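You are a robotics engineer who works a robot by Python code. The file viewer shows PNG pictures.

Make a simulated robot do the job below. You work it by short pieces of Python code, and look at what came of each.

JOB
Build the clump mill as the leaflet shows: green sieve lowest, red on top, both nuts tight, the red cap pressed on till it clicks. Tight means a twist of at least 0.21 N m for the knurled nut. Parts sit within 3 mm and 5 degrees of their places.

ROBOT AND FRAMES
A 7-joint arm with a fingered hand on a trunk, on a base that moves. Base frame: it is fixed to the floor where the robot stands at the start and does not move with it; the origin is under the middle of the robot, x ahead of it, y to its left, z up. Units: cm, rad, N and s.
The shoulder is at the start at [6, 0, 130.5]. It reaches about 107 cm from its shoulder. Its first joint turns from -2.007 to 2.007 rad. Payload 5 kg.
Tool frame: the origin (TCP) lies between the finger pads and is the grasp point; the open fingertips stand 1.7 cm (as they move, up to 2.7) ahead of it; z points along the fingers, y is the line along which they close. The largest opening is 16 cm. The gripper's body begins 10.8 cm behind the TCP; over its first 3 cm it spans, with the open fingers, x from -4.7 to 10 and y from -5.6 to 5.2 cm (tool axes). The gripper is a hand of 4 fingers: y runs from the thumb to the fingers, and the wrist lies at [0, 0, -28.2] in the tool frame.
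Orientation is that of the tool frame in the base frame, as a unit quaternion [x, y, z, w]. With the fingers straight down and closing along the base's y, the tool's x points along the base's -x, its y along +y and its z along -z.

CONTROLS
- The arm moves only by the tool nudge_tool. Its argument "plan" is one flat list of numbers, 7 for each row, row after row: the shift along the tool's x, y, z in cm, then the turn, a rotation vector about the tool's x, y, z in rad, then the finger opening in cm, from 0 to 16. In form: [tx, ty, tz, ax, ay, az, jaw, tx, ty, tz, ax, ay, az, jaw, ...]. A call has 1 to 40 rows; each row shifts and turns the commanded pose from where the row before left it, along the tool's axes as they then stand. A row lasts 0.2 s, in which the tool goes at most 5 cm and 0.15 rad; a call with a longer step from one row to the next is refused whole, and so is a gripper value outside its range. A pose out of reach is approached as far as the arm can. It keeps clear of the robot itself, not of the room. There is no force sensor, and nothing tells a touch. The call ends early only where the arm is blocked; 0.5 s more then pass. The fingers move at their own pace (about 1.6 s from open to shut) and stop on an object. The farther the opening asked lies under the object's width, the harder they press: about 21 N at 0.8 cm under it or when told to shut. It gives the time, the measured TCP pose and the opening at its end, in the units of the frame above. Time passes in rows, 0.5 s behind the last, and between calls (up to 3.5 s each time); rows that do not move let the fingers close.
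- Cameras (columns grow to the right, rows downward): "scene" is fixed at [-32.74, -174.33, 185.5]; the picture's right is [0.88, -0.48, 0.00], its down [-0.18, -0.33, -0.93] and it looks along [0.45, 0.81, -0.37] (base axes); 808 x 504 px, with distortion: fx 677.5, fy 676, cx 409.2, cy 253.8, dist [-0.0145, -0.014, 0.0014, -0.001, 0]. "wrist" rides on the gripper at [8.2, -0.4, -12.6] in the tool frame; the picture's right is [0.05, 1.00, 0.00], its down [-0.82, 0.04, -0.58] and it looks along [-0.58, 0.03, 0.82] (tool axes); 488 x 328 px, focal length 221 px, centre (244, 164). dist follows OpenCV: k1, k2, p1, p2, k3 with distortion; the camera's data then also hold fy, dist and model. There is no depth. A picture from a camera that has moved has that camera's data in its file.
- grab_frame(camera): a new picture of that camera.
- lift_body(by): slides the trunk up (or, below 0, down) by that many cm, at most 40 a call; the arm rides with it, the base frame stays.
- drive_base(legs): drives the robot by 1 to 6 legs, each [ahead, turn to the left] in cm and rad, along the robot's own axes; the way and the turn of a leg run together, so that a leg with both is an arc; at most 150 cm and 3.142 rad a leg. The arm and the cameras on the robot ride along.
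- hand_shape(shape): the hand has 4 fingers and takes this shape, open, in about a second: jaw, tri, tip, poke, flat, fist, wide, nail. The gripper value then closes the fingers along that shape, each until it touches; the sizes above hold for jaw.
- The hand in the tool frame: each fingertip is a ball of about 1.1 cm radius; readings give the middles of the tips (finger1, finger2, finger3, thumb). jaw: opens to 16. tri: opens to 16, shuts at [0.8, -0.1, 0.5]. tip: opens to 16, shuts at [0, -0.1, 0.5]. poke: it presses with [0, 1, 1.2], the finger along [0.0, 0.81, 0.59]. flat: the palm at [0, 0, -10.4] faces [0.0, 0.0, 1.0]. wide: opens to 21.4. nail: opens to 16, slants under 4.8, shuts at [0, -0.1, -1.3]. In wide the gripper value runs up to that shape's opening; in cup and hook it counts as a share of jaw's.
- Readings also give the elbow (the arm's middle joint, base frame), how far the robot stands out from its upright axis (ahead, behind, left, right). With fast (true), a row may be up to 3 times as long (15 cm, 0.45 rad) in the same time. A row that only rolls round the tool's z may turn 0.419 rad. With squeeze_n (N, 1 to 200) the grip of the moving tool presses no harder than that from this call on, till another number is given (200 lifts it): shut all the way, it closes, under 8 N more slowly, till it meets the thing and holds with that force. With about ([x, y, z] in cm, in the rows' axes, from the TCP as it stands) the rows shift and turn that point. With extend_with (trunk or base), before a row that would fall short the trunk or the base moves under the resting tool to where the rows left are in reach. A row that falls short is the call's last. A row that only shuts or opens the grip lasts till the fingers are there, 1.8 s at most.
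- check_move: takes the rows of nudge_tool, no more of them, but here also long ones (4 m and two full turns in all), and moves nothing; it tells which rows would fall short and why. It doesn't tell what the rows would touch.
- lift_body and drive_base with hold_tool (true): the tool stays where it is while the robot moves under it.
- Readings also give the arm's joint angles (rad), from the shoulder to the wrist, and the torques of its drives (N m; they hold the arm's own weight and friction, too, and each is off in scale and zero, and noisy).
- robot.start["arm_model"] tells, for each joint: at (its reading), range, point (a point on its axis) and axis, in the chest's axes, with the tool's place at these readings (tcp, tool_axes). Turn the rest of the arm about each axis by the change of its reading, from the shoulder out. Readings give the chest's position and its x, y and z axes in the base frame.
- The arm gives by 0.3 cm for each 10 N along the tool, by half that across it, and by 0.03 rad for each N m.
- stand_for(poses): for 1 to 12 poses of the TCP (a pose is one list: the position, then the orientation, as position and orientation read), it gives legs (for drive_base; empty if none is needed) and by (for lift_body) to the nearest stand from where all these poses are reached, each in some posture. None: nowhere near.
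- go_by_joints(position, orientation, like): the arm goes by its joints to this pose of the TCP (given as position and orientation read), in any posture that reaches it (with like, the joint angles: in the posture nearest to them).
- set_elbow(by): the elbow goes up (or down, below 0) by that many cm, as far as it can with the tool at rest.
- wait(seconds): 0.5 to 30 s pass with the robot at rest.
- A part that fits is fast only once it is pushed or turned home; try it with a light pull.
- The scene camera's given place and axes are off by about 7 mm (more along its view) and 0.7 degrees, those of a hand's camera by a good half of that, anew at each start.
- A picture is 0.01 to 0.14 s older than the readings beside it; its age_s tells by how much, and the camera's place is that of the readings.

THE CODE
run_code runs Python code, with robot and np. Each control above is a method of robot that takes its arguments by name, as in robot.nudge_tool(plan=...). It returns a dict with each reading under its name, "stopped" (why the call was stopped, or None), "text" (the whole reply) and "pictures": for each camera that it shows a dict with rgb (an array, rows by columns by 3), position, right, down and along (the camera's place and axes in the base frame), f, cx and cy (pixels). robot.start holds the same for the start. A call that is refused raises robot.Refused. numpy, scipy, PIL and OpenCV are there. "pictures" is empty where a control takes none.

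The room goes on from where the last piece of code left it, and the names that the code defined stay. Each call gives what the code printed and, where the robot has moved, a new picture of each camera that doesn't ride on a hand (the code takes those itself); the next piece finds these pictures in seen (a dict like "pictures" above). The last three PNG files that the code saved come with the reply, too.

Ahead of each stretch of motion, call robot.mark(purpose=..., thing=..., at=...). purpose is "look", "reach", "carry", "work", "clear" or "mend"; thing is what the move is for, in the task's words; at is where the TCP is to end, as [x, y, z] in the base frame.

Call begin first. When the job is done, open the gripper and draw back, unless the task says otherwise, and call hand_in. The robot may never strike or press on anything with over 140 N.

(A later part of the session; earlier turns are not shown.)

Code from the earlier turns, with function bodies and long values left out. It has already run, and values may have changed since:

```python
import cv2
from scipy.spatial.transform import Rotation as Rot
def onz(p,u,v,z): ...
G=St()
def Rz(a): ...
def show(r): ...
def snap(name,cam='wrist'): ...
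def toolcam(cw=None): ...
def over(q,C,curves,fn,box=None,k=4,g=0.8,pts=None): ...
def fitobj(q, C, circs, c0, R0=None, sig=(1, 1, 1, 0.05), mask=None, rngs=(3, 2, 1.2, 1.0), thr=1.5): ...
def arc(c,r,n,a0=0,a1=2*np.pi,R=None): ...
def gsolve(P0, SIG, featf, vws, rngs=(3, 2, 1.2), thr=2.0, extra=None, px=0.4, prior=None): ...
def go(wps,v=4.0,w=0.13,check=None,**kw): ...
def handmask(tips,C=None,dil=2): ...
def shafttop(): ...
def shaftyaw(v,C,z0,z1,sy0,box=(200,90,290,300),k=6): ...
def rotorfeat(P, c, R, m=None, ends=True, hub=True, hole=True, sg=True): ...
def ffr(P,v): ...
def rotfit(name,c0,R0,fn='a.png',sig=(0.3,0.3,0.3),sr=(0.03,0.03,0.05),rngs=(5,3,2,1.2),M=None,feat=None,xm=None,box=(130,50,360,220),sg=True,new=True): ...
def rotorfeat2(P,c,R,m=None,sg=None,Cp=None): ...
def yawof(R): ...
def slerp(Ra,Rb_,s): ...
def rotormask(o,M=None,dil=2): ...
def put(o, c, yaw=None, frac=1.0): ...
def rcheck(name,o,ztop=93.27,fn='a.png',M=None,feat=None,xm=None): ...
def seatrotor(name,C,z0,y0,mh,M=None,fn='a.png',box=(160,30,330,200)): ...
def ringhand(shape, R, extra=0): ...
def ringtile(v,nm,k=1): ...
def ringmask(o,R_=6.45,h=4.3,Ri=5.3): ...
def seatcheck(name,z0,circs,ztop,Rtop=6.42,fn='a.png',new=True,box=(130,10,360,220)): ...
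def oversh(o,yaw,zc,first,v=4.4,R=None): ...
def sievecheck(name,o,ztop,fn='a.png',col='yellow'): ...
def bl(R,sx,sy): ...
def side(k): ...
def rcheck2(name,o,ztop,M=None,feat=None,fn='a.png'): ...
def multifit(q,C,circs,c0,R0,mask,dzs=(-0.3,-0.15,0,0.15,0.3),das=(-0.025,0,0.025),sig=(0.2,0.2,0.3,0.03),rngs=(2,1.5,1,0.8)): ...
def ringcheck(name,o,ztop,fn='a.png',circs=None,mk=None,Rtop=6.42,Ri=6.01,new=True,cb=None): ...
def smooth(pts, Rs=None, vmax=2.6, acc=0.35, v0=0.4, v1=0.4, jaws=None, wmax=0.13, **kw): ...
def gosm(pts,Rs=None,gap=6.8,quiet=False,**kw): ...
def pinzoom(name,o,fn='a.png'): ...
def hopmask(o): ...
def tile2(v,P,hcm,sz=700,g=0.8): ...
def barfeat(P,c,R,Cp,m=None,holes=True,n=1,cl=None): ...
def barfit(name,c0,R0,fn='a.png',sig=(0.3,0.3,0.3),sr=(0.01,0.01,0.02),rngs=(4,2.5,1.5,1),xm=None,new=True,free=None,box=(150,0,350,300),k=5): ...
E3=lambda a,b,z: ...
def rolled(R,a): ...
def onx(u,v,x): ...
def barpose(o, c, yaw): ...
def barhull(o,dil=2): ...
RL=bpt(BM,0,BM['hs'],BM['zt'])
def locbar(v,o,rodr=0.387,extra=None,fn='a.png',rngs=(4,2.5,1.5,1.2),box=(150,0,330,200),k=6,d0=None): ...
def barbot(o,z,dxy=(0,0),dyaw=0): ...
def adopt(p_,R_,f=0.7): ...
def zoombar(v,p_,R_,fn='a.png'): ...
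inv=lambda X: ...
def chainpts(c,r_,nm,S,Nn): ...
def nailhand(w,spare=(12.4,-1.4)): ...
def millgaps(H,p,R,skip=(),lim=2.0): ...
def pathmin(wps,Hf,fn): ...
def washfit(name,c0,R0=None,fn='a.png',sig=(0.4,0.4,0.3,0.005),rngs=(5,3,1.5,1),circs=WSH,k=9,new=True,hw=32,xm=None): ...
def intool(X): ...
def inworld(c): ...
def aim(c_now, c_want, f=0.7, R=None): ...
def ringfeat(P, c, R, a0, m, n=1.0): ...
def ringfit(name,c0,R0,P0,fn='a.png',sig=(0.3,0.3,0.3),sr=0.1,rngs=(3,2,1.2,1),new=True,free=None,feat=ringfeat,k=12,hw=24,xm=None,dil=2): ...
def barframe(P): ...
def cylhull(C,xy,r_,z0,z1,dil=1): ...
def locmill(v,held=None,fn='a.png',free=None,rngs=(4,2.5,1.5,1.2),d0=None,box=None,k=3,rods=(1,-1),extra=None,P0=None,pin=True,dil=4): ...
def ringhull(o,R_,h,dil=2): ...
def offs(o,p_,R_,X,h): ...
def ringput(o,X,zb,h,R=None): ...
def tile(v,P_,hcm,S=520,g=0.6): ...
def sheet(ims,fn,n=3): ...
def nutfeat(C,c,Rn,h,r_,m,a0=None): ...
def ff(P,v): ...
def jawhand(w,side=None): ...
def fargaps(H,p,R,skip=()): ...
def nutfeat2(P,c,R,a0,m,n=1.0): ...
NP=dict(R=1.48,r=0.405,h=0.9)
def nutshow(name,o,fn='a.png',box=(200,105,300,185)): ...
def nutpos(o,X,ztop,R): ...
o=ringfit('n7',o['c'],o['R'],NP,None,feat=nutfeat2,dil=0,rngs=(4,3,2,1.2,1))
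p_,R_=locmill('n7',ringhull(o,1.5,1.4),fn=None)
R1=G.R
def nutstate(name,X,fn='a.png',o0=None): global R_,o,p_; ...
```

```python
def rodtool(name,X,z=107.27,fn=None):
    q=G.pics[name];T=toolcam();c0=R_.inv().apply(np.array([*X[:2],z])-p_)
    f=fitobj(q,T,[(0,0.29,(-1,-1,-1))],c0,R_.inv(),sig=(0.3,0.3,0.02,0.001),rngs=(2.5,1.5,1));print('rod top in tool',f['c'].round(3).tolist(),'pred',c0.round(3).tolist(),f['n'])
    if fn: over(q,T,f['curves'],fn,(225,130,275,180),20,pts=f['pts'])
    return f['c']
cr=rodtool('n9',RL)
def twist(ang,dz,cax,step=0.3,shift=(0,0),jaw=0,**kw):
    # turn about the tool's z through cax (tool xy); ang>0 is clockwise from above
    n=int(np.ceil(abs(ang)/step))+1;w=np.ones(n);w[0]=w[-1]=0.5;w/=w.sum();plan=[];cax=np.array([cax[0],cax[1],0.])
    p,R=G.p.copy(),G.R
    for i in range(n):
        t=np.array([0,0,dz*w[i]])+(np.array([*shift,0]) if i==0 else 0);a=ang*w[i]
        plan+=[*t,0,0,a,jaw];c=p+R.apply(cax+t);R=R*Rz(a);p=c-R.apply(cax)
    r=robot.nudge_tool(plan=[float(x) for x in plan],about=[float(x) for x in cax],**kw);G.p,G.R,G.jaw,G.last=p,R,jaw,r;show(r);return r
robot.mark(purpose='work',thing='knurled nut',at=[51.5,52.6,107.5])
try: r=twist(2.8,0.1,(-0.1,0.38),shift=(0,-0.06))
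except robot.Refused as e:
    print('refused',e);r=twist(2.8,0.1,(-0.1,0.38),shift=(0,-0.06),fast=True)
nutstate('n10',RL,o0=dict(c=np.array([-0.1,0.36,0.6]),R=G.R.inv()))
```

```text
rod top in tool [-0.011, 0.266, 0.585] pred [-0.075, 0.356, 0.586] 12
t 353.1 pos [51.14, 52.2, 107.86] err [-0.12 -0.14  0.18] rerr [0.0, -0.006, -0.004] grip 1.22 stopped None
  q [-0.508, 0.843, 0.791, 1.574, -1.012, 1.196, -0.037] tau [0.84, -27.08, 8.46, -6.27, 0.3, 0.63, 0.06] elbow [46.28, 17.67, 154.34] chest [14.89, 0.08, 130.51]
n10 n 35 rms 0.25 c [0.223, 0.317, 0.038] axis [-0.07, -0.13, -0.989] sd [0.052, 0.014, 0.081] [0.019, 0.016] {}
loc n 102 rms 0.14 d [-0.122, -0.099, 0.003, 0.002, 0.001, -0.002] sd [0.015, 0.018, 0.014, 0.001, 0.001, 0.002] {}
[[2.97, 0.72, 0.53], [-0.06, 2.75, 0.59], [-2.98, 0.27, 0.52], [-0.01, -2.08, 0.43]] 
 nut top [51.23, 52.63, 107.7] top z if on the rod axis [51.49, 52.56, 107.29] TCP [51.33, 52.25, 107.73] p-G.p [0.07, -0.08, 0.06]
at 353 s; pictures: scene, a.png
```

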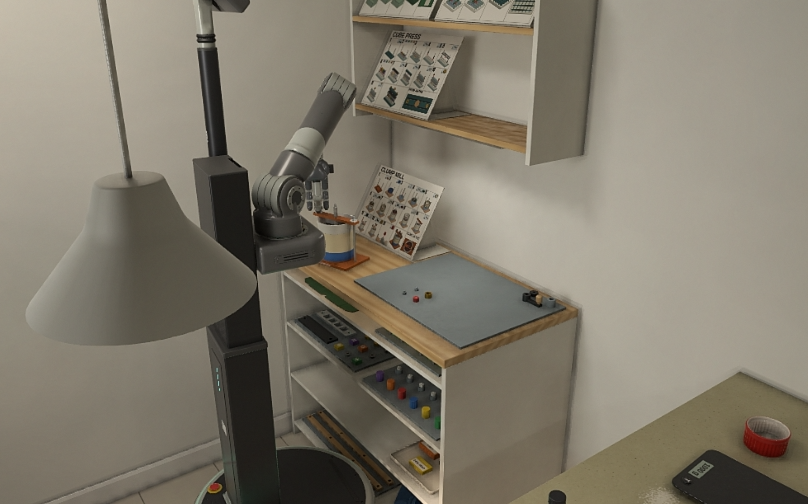

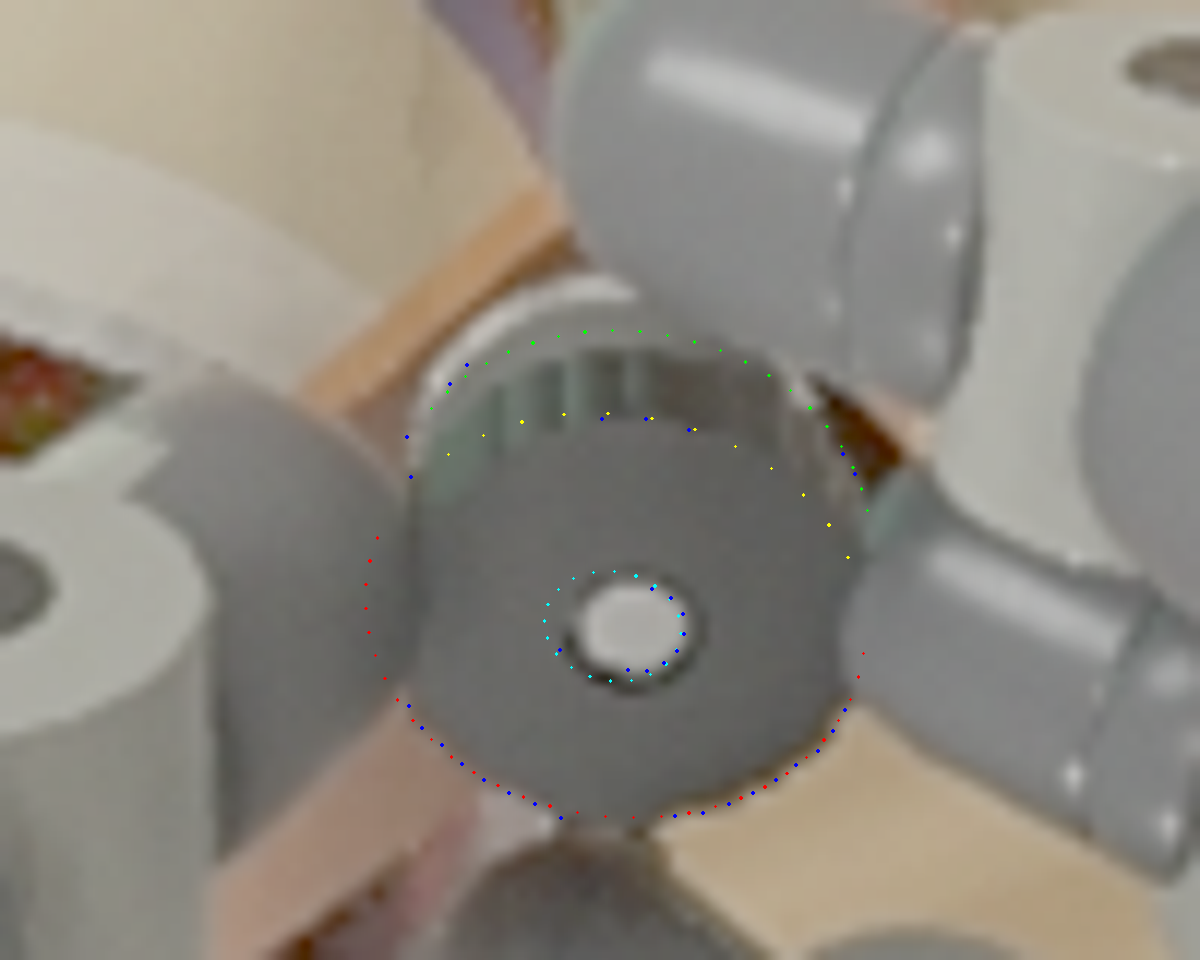

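```python
def nutdz(name,X,c0=None,dz0=0.0,fn='a.png',loc=None,rngs=(2,1.2,0.8),hole=True):
    q=G.pics[name];T=toolcam();m=handmask(q['tips'],dil=1)
    pp,RR_=locmill(name,ringhull(dict(c=np.array([-0.1,0.35,0.55]),R=Rot.from_quat([1,0,0,0])),1.7,1.4),fn=None) if loc is None else loc
    R=RR_.inv();cp=R.apply(np.array([*X[:2],107.27])-pp);cl=R.inv().apply(T['position']-cp);a0=np.arctan2(cl[1],cl[0])
    def ff(P,v):
        c=P['c'];cn=c+R.apply([0,0,P['dz']])
        F=[(*arc(c,P['rd'],20,R=R),(-1,0,0,c),None),(*arc(cn,P['R'],24,a0+2.0,a0+2*np.pi-2.0,R=R),None,m),(*arc(cn,P['R'],14,a0-0.9,a0+0.9,R=R),None,m)]
        if hole: F+=[(*arc(cn,P['r'],20,R=R),(1,0,0,cn),None)]
        return T,F
    if c0 is not None:   # pixel of the rod's top
        d=np.array(onz(T,*c0,5))-T['position'];cp=T['position']+d*(cp[2]-T['position'][2])/d[2]
    P=gsolve(dict(c=cp,dz=dz0,rd=0.31,r=0.45,R=1.48),dict(c=np.array([.2,.2,.01]),dz=0.2,rd=0.03,r=0.03,R=0.03),ff,[name],rngs=rngs,thr=1.2)
    print(name,'n',P['_n'],'rod top',P['c'].round(3).tolist(),'nut top - rod top',round(P['dz'],3),'+-',round(P['_sd']['dz'],3),[round(P[k],3) for k in('rd','r','R')])
    qq=dict(q,rgb=(255*(q['rgb']/255.)**0.55).astype(np.uint8))
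    if fn: over(qq,T,[f[0] for f in ff(P,0)[1]],fn,(215,120,285,185),16,pts=P['_pts'][name])
    return P
nutdz('n9',RL,(200+602/12-.5,105+610/12-.5),fn='a.png');P=nutdz('n10',RL,(200+633/12-.5,105+625/12-.5),fn='b.png')
```

```text
loc n 89 rms 0.22 d [-0.042, 0.128, -0.061, 0.0, 0.004, -0.002] sd [0.014, 0.014, 0.02, 0.001, 0.001, 0.001] {}
n9 n 53 rod top [-0.014, 0.271, 0.586] nut top - rod top 0.106 +- 0.021 [0.309, 0.459, 1.457]
loc n 102 rms 0.14 d [-0.122, -0.099, 0.003, 0.002, 0.001, -0.002] sd [0.015, 0.018, 0.014, 0.001, 0.001, 0.002] {}
n10 n 59 rod top [-0.06, 0.479, 0.466] nut top - rod top 0.029 +- 0.02 [0.31, 0.475, 1.472]
at 353 s; pictures: a.png, b.png
```

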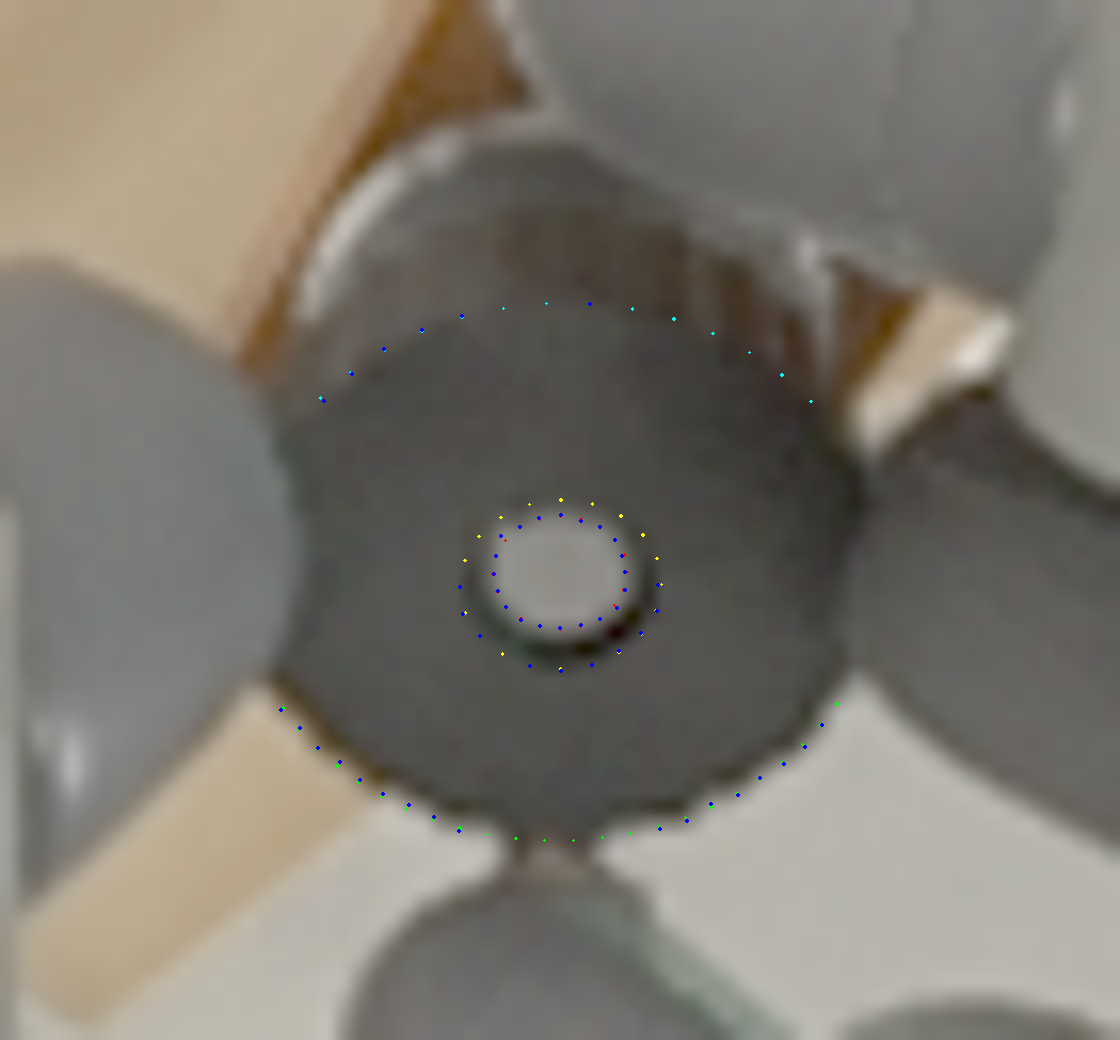

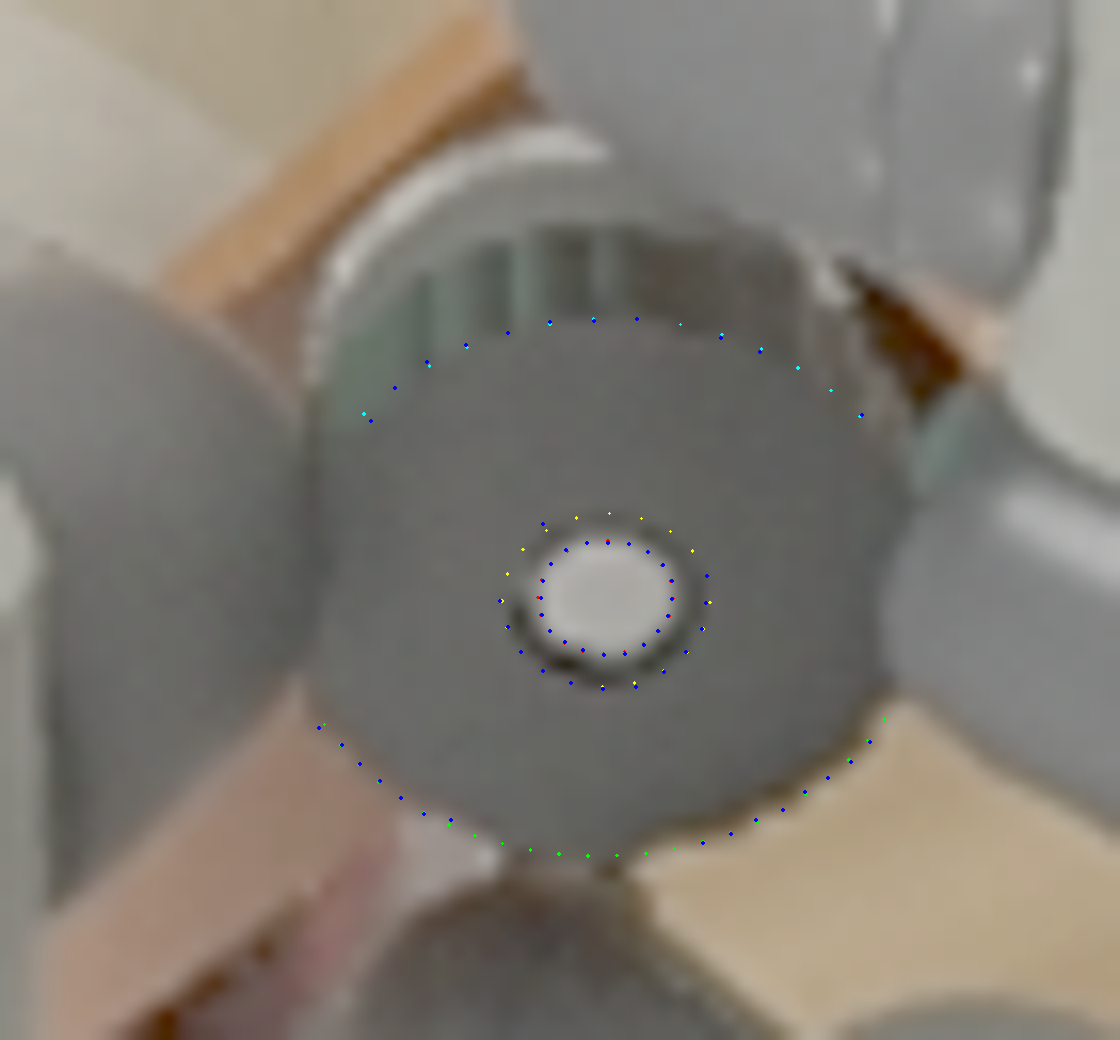

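```python
r=twist(2.85,0.04,(-0.05,0.42),shift=(0,0.04),step=0.36)
def rodpix(name):
    q=G.pics[name];g=cv2.GaussianBlur(q['rgb'].astype(np.float32).mean(2),(0,0),2.0)-cv2.GaussianBlur(q['rgb'].astype(np.float32).mean(2),(0,0),6);s=g[150:166,244:262];i=np.unravel_index(s.argmax(),s.shape);return 244+i[1],150+i[0]
import cv2
q=snap('n11');print(rodpix('n11'),q['tips']);P=nutdz('n11',RL,rodpix('n11'),dz0=-0.04)
print([k for k in q.keys()])
```

```text
t 355.4 pos [51.67, 53.01, 107.8] err [ 0.13 -0.16  0.16] rerr [-0.003, -0.004, -0.002] grip 1.22 stopped None
  q [-0.819, 0.726, 0.321, 1.539, -0.569, 1.082, 2.576] tau [-0.31, -28.88, 4.49, -7.29, 0.44, 0.79, 0.06] elbow [39.27, 21.47, 156.88] chest [14.8, 0.09, 130.28]
(np.int64(251), np.int64(156)) [[2.97, 0.72, 0.53], [0.04, 2.6, 0.61], [-2.98, 0.27, 0.52], [-0.01, -2.2, 0.49]]
loc n 127 rms 0.26 d [-0.009, 0.144, -0.049, -0.003, 0.006, -0.002] sd [0.015, 0.009, 0.014, 0.001, 0.001, 0.001] {}
n11 n 47 rod top [0.071, 0.397, 0.386] nut top - rod top -0.016 +- 0.024 [0.309, 0.474, 1.457]
['position', 'right', 'down', 'along', 'f', 'cx', 'cy', 'age_s', 'rgb', 'tcp', 'quat', 'tips', 'lab']
at 355 s; pictures: scene, a.png
```

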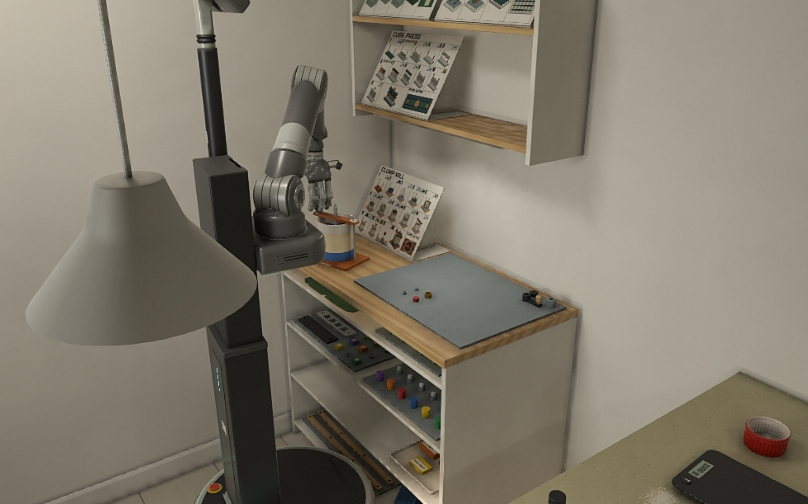

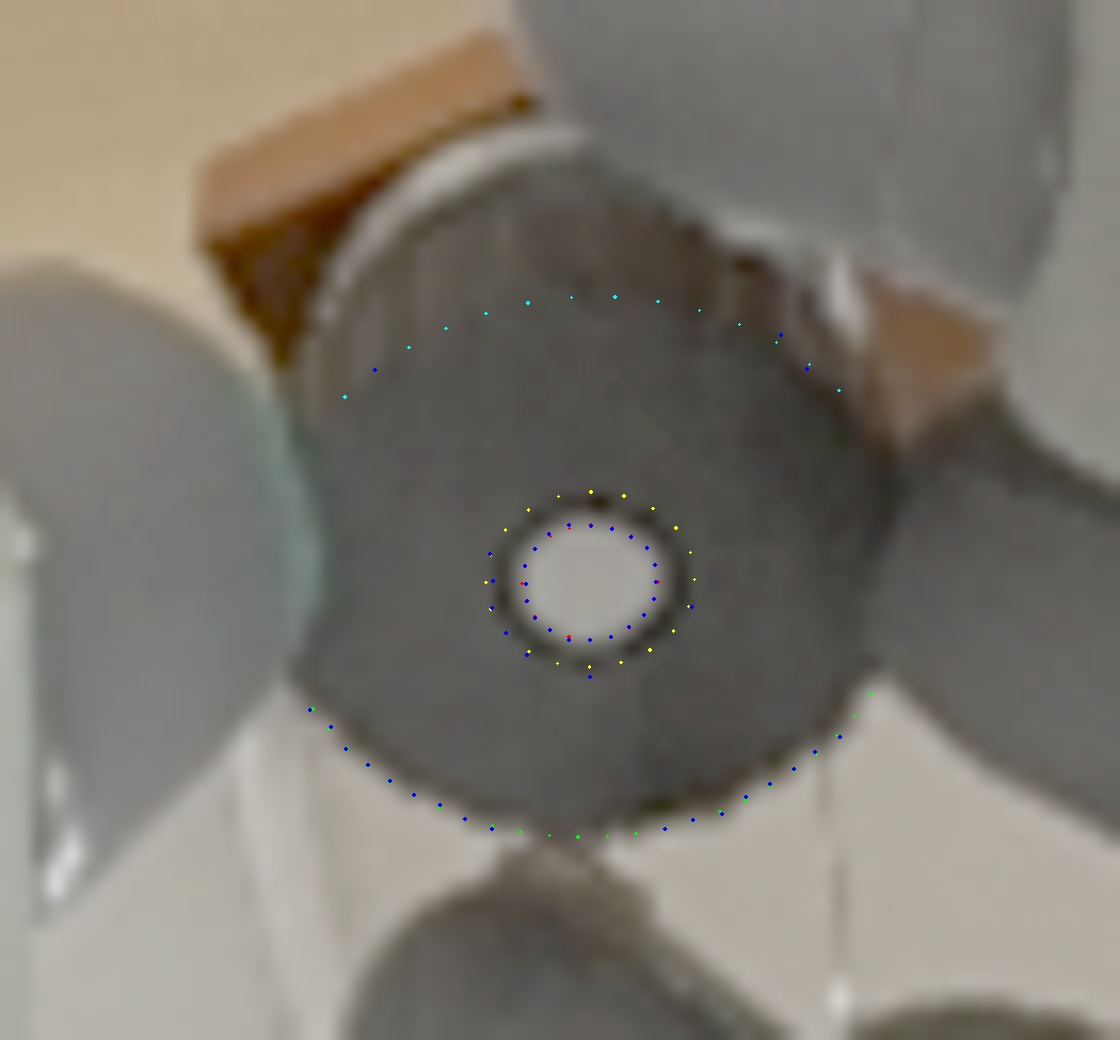

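```python
def rows_twist(ang,dz,step,jaw,shift=(0,0)):
    n=int(np.ceil(abs(ang)/step))+1;w=np.ones(n);w[0]=w[-1]=0.5;w/=w.sum()
    return [[*(np.array([0,0,dz*w[i]])+(np.array([*shift,0]) if i==0 else 0)),0,0,ang*w[i],jaw] for i in range(n)]
def runabout(rows,cax,**kw):
    cax=np.array([cax[0],cax[1],0.]);p,R=G.p.copy(),G.R
    for x in rows: c=p+R.apply(cax+x[:3]);R=R*Rot.from_rotvec(x[3:6]);p=c-R.apply(cax)
    r=robot.nudge_tool(plan=[float(v) for x in rows for v in x],about=[float(x) for x in cax],**kw);G.p,G.R,G.jaw,G.last=p,R,rows[-1][6],r;show(r)
    if r['stopped'] or (Rot.from_quat(r['orientation'])*R.inv()).magnitude()>0.05: print(r['text'][:600])
    return r
def hold(j): return [[0,0,0,0,0,0,j]]
CAX=(0.0,0.40)
r=runabout(hold(4.6)+rows_twist(-5.6,0.0,0.41,4.6,shift=(0.03,0)),CAX)
q=snap('n12');print(rodpix('n12'),q['tips']);P=nutdz('n12',RL,rodpix('n12'),dz0=-0.02)
```

```text
t 360.2 pos [51.75, 52.91, 107.61] err [-0.06 -0.15 -0.03] rerr [-0.002, -0.003, 0.006] grip 4.51 stopped None
  q [-0.367, 1.031, 1.091, 1.538, -1.372, 1.405, -2.728] tau [0.65, -29.66, 11.61, -6.12, -0.19, 0.1, 0.2] elbow [51.18, 15.8, 148.59] chest [14.84, 0.06, 130.46]
(np.int64(252), np.int64(155)) [[3.02, 3.39, 0.64], [-0.07, 3.39, 0.6], [-2.99, 3.39, 0.58], [-0.04, -3.52, 0.4]]
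loc n 90 rms 0.27 d [-0.013, 0.056, -0.196, 0.002, 0.004, -0.0] sd [0.012, 0.014, 0.021, 0.001, 0.001, 0.001] {}
n12 n 63 rod top [0.144, 0.454, 0.39] nut top - rod top 0.008 +- 0.02 [0.31, 0.483, 1.46]
at 360 s; pictures: scene, a.png
```

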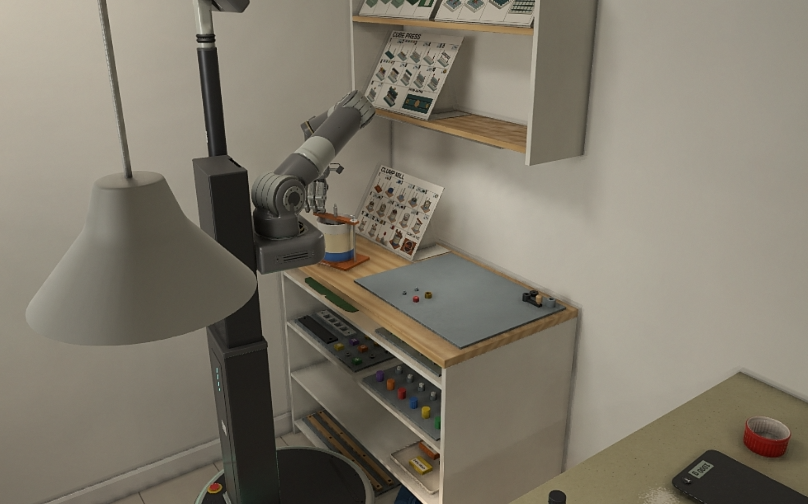

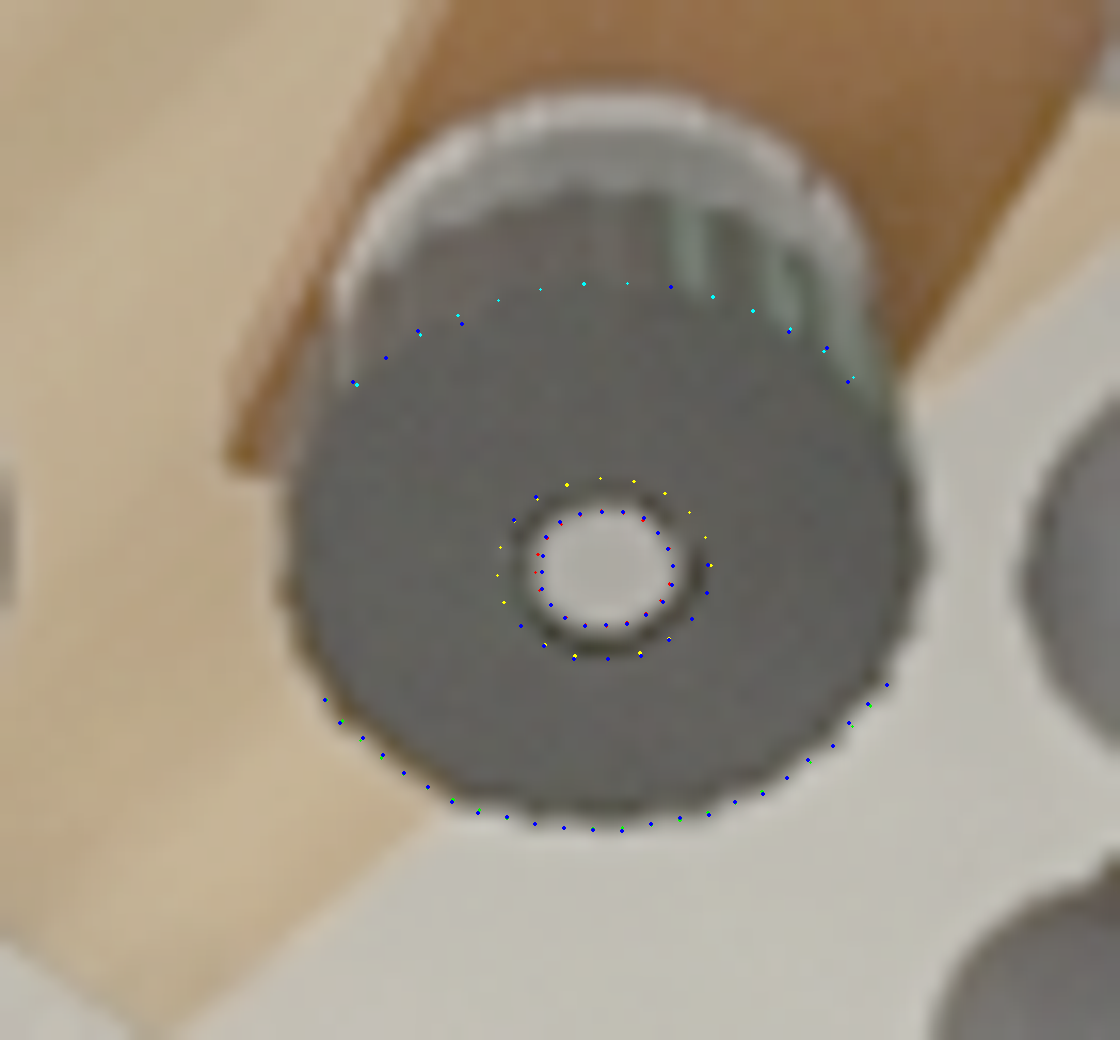

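```python
r=runabout([[0.1,0.03,0,0,0,0,2.0]]+hold(2.0)*2+rows_twist(5.7,0.05,0.38,2.0),CAX,squeeze_n=9)
q=snap('n13');print(rodpix('n13'),q['tips']);P=nutdz('n13',RL,rodpix('n13'),dz0=-0.11)
```

```text
t 364.5 pos [51.69, 52.94, 107.76] err [ 0.03 -0.13  0.17] rerr [0.003, -0.008, -0.0] grip 2.22 stopped None
  q [-0.731, 0.749, 0.45, 1.543, -0.688, 1.098, 2.747] tau [0.9, -30.02, 4.51, -8.93, -0.11, -0.13, 0.1] elbow [41.27, 20.43, 156.4] chest [14.82, 0.13, 130.41]
(np.int64(251), np.int64(156)) [[2.96, 1.87, 0.57], [0.06, 2.61, 0.68], [-3.03, 1.94, 0.55], [0.03, -2.24, 0.29]]
loc n 121 rms 0.23 d [-0.053, 0.096, -0.059, 0.001, 0.005, -0.001] sd [0.014, 0.01, 0.015, 0.001, 0.001, 0.001] {}
n13 n 51 rod top [0.05, 0.382, 0.379] nut top - rod top -0.114 +- 0.021 [0.311, 0.45, 1.464]
at 365 s; pictures: scene, a.png
```

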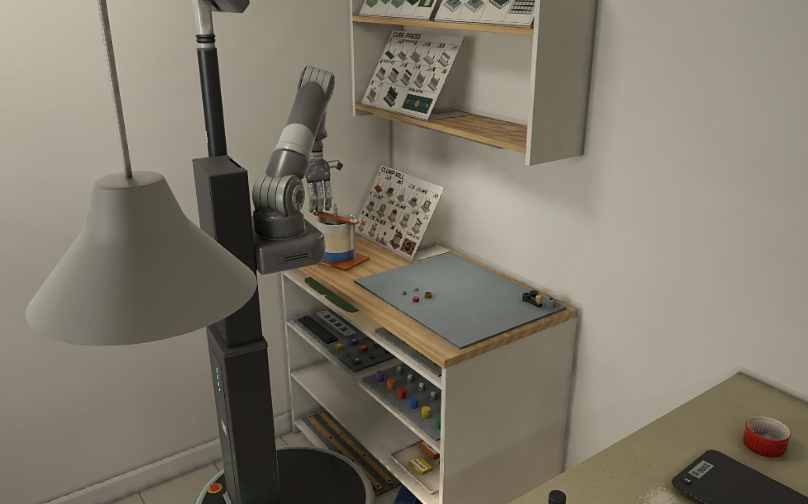

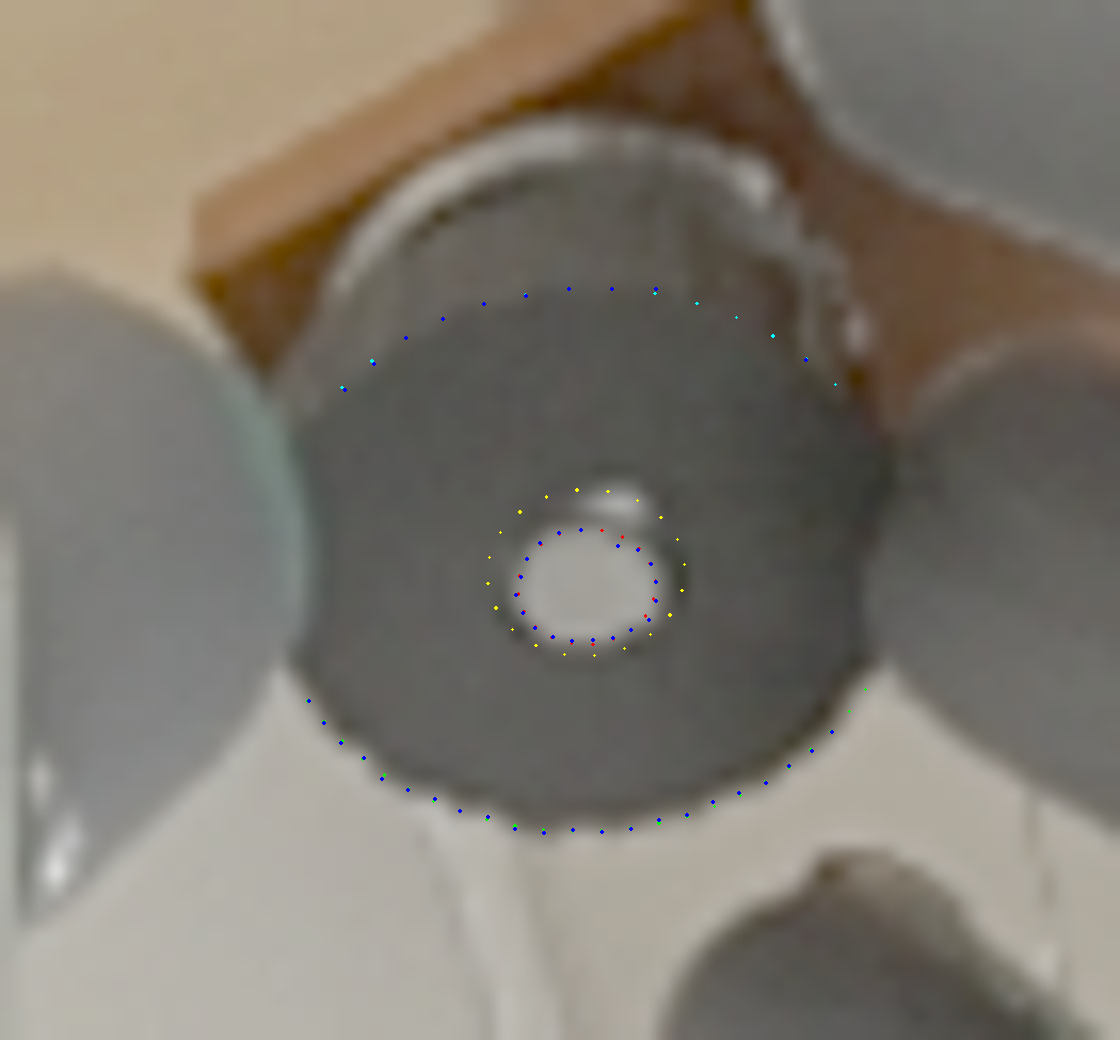

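```python
def cycle(ang=5.7,dz=0.05,shift=(0,0),sq=9,back=None):
    back=ang if back is None else back
    return runabout(hold(4.5)+rows_twist(-back,0,0.41,4.5,shift=shift)+hold(2.0)*2+rows_twist(ang,dz,0.38,2.0),CAX,squeeze_n=sq)
r=cycle(5.7,0.07,(0.04,0))
q=snap('n14');print(rodpix('n14'),q['tips']);P=nutdz('n14',RL,rodpix('n14'),dz0=-0.22,hole=False)
```

```text
t 374.4 pos [51.69, 52.89, 107.74] err [-0.01 -0.18  0.22] rerr [0.001, -0.006, 0.004] grip 2.15 stopped None
  q [-0.681, 0.766, 0.522, 1.545, -0.749, 1.115, 2.772] tau [1.32, -30.84, 4.75, -10.4, -0.34, -0.16, 0.12] elbow [42.1, 20.21, 155.71] chest [14.83, 0.15, 130.46]
(np.int64(251), np.int64(156)) [[3.03, 1.77, 0.49], [0.05, 2.66, 0.76], [-2.96, 1.8, 0.61], [0.02, -2.27, 0.42]]
loc n 123 rms 0.25 d [-0.013, 0.203, -0.045, -0.001, 0.005, -0.003] sd [0.014, 0.009, 0.015, 0.001, 0.001, 0.001] {}
n14 n 49 rod top [0.026, 0.329, 0.376] nut top - rod top -0.211 +- 0.021 [0.303, 0.45, 1.457]
at 374 s; pictures: scene, a.png
```

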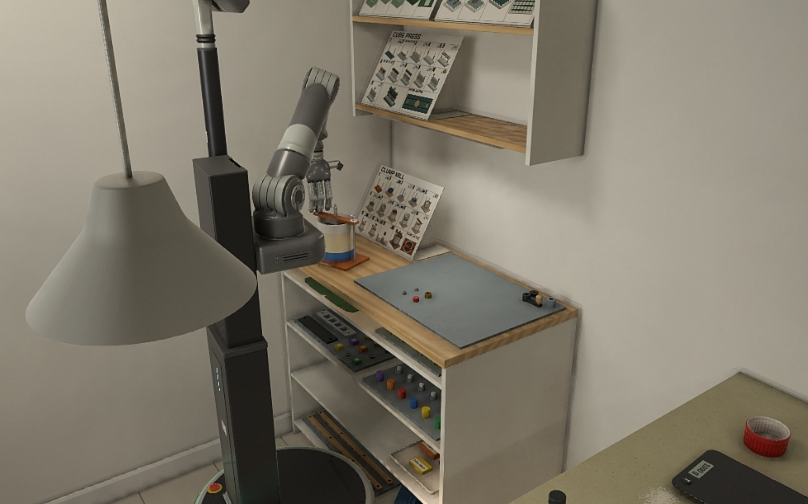

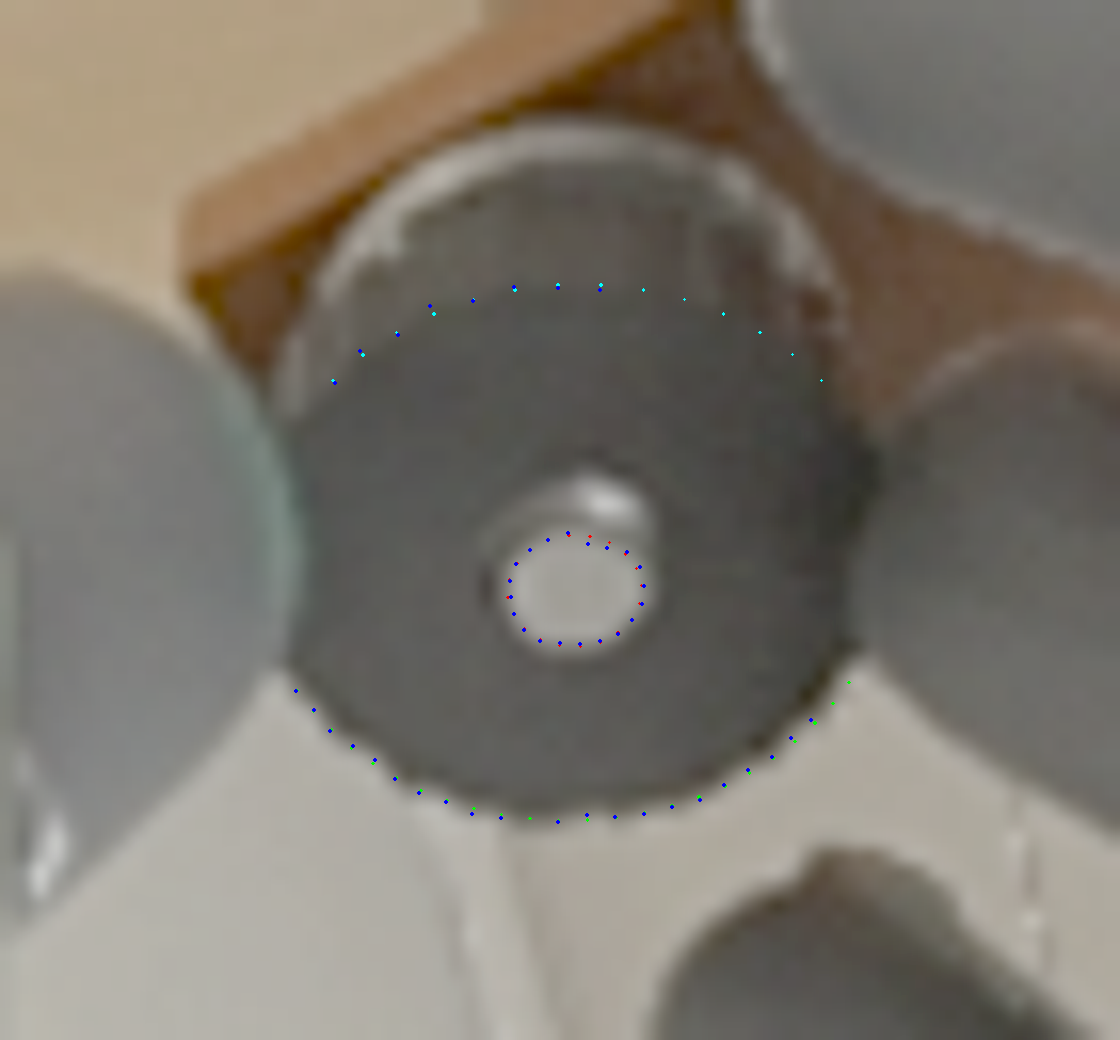

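```python
r=cycle(5.7,0.14,(0.02,-0.02))
q=snap('n15');print(rodpix('n15'),q['tips']);P=nutdz('n15',RL,rodpix('n15'),dz0=-0.32,hole=False)
```

```text
t 384.2 pos [51.74, 52.85, 107.6] err [ 0.02 -0.23  0.22] rerr [0.001, -0.006, 0.002] grip 2.3 stopped None
  q [-0.642, 0.785, 0.581, 1.545, -0.808, 1.127, 2.805] tau [0.58, -29.68, 5.42, -9.24, -0.29, -0.13, 0.24] elbow [43.02, 19.54, 155.17] chest [14.79, -0.01, 130.45]
(np.int64(252), np.int64(157)) [[3.03, 1.77, 0.49], [0.05, 2.66, 0.76], [-2.99, 1.85, 0.52], [0.0, -2.21, 0.34]]
loc n 121 rms 0.26 d [-0.059, 0.094, -0.034, 0.001, 0.006, -0.002] sd [0.014, 0.009, 0.015, 0.001, 0.001, 0.001] {}
n15 n 48 rod top [0.047, 0.383, 0.247] nut top - rod top -0.343 +- 0.022 [0.309, 0.45, 1.467]
at 384 s; pictures: scene, a.png
```

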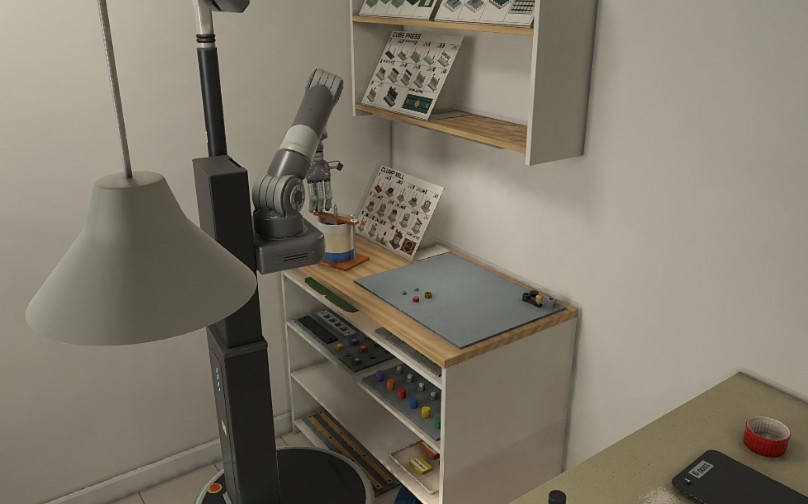

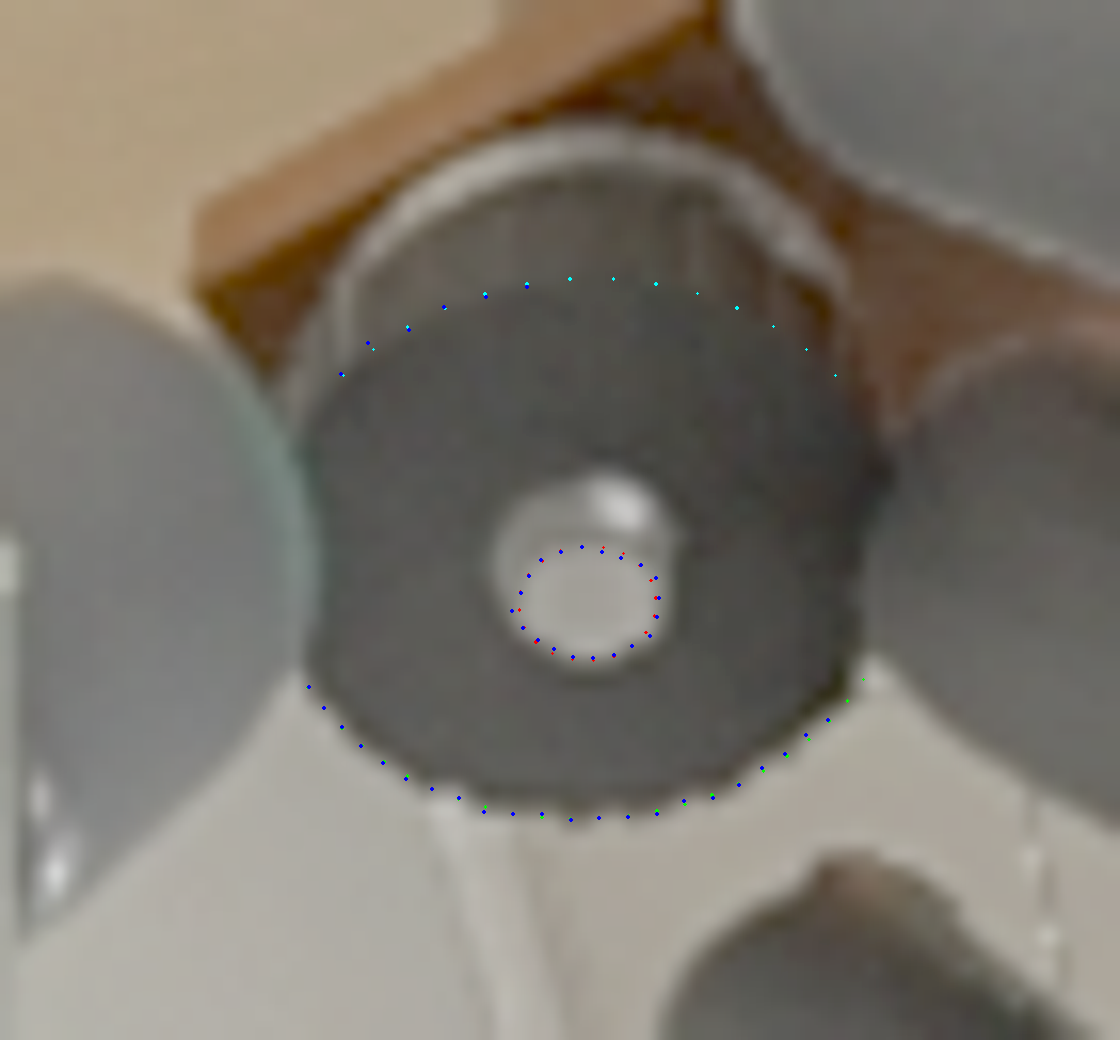

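```python
rr=robot.grab_frame(camera='wrist');print([k for k in rr.keys()]);print(rr['text'][:1500])
def taus(n=8):
    key=[k for k in G.last if 'torq' in k][0];A=[]
    for i in range(n):
        rr=robot.grab_frame(camera='wrist')
        if key not in rr: return None
        A.append(rr[key])
    A=np.array(A);print('tau mean',A.mean(0).round(2).tolist(),'sd',A.std(0).round(2).tolist(),'t',rr.get('time'));return A.mean(0)
taus()
```

```text
['stopped', 'text', 'taken', 'pictures']
taken
at 384 s; pictures: none, as the robot has not moved
```

```python
r=cycle(2.2,0.04,(0.02,-0.02),back=5.7)
q=snap('n16');print(rodpix('n16'),q['tips']);P=nutdz('n16',RL,rodpix('n16'),dz0=-0.38,hole=False)
```

```text
t 391.8 pos [51.71, 52.19, 107.54] err [-0.05 -0.12  0.2 ] rerr [-0.002, -0.007, -0.0] grip 2.29 stopped None
  q [-0.377, 0.977, 1.03, 1.569, -1.288, 1.339, -0.517] tau [1.92, -28.6, 8.45, -7.65, -0.66, 0.22, 0.09] elbow [50.23, 15.45, 150.4] chest [14.99, -0.09, 130.35]
(np.int64(252), np.int64(153)) [[3.03, 1.77, 0.49], [-0.06, 2.65, 0.73], [-2.99, 1.85, 0.52], [-0.03, -2.08, 0.3]]
loc n 168 rms 0.26 d [0.037, -0.041, -0.055, -0.001, -0.002, 0.002] sd [0.009, 0.01, 0.012, 0.001, 0.001, 0.001] {}
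n16 n 19 rod top [0.31, 0.41, 0.231] nut top - rod top -0.642 +- 0.051 [0.388, 0.45, 1.496]
at 392 s; pictures: scene, a.png
```

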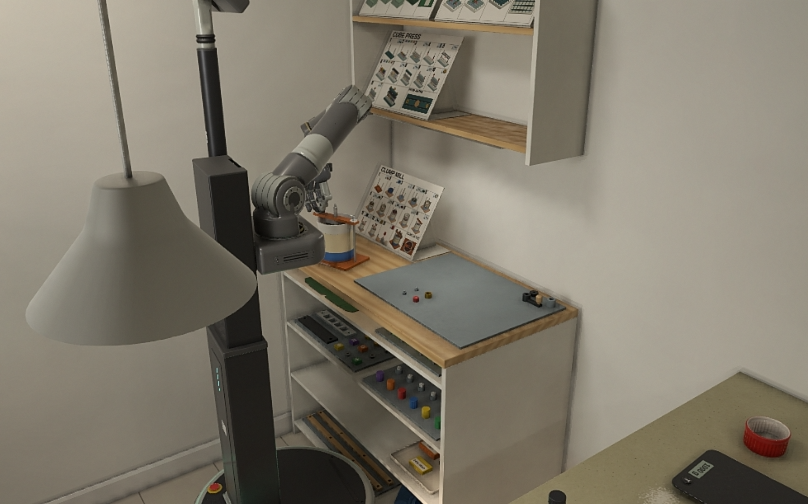

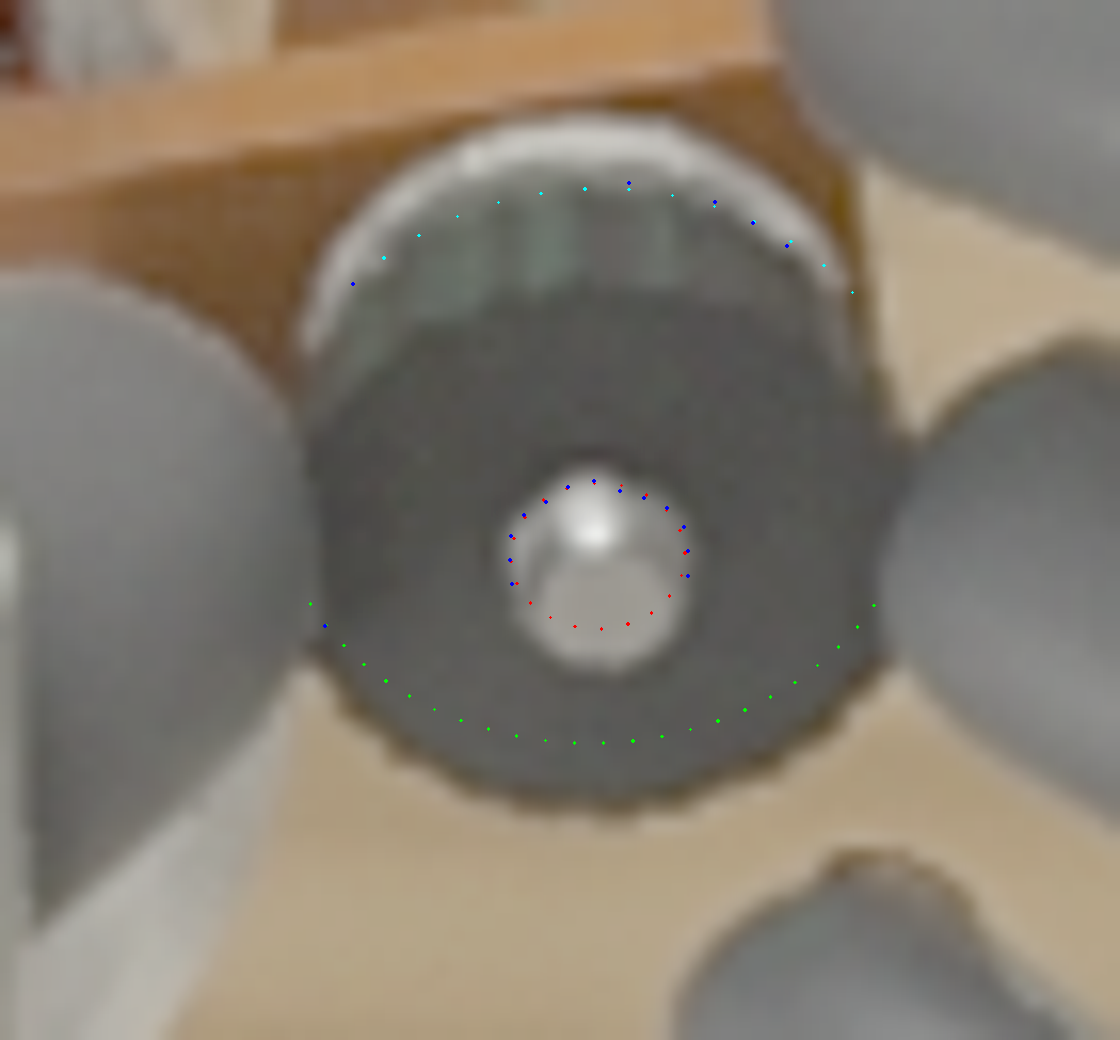

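```python
P=nutdz('n16',RL,(215+600/16-.5,120+605/16-.5),dz0=-0.38,hole=False,fn=None)
r=runabout(rows_twist(1.8,0.035,0.38,2.0),CAX)
q=snap('n17');print(q['tips']);P=nutdz('n17',RL,(252,157.5),dz0=-0.42,hole=False)
```

```text
loc n 168 rms 0.26 d [0.037, -0.041, -0.055, -0.001, -0.002, 0.002] sd [0.009, 0.01, 0.012, 0.001, 0.001, 0.001] {}
n16 n 51 rod top [0.033, 0.463, 0.232] nut top - rod top -0.375 +- 0.022 [0.305, 0.45, 1.462]
t 393.6 pos [51.36, 52.47, 107.56] err [ 0.08 -0.24  0.26] rerr [0.001, -0.004, 0.006] grip 2.29 stopped None
  q [-0.468, 0.888, 0.867, 1.564, -1.1, 1.239, 1.232] tau [-0.12, -28.56, 8.94, -8.11, -0.23, -0.12, 0.17] elbow [47.61, 17.13, 153.07] chest [15.02, -0.09, 130.39]
[[3.06, 1.86, 0.46], [0.0, 2.62, 0.69], [-3.05, 2.0, 0.51], [0.03, -2.16, 0.4]]
loc n 105 rms 0.2 d [-0.051, -0.036, -0.038, -0.0, 0.005, 0.002] sd [0.017, 0.018, 0.018, 0.001, 0.001, 0.002] {}
n17 n 45 rod top [0.201, 0.339, 0.174] nut top - rod top -0.412 +- 0.022 [0.303, 0.45, 1.472]
at 394 s; pictures: scene, a.png
```

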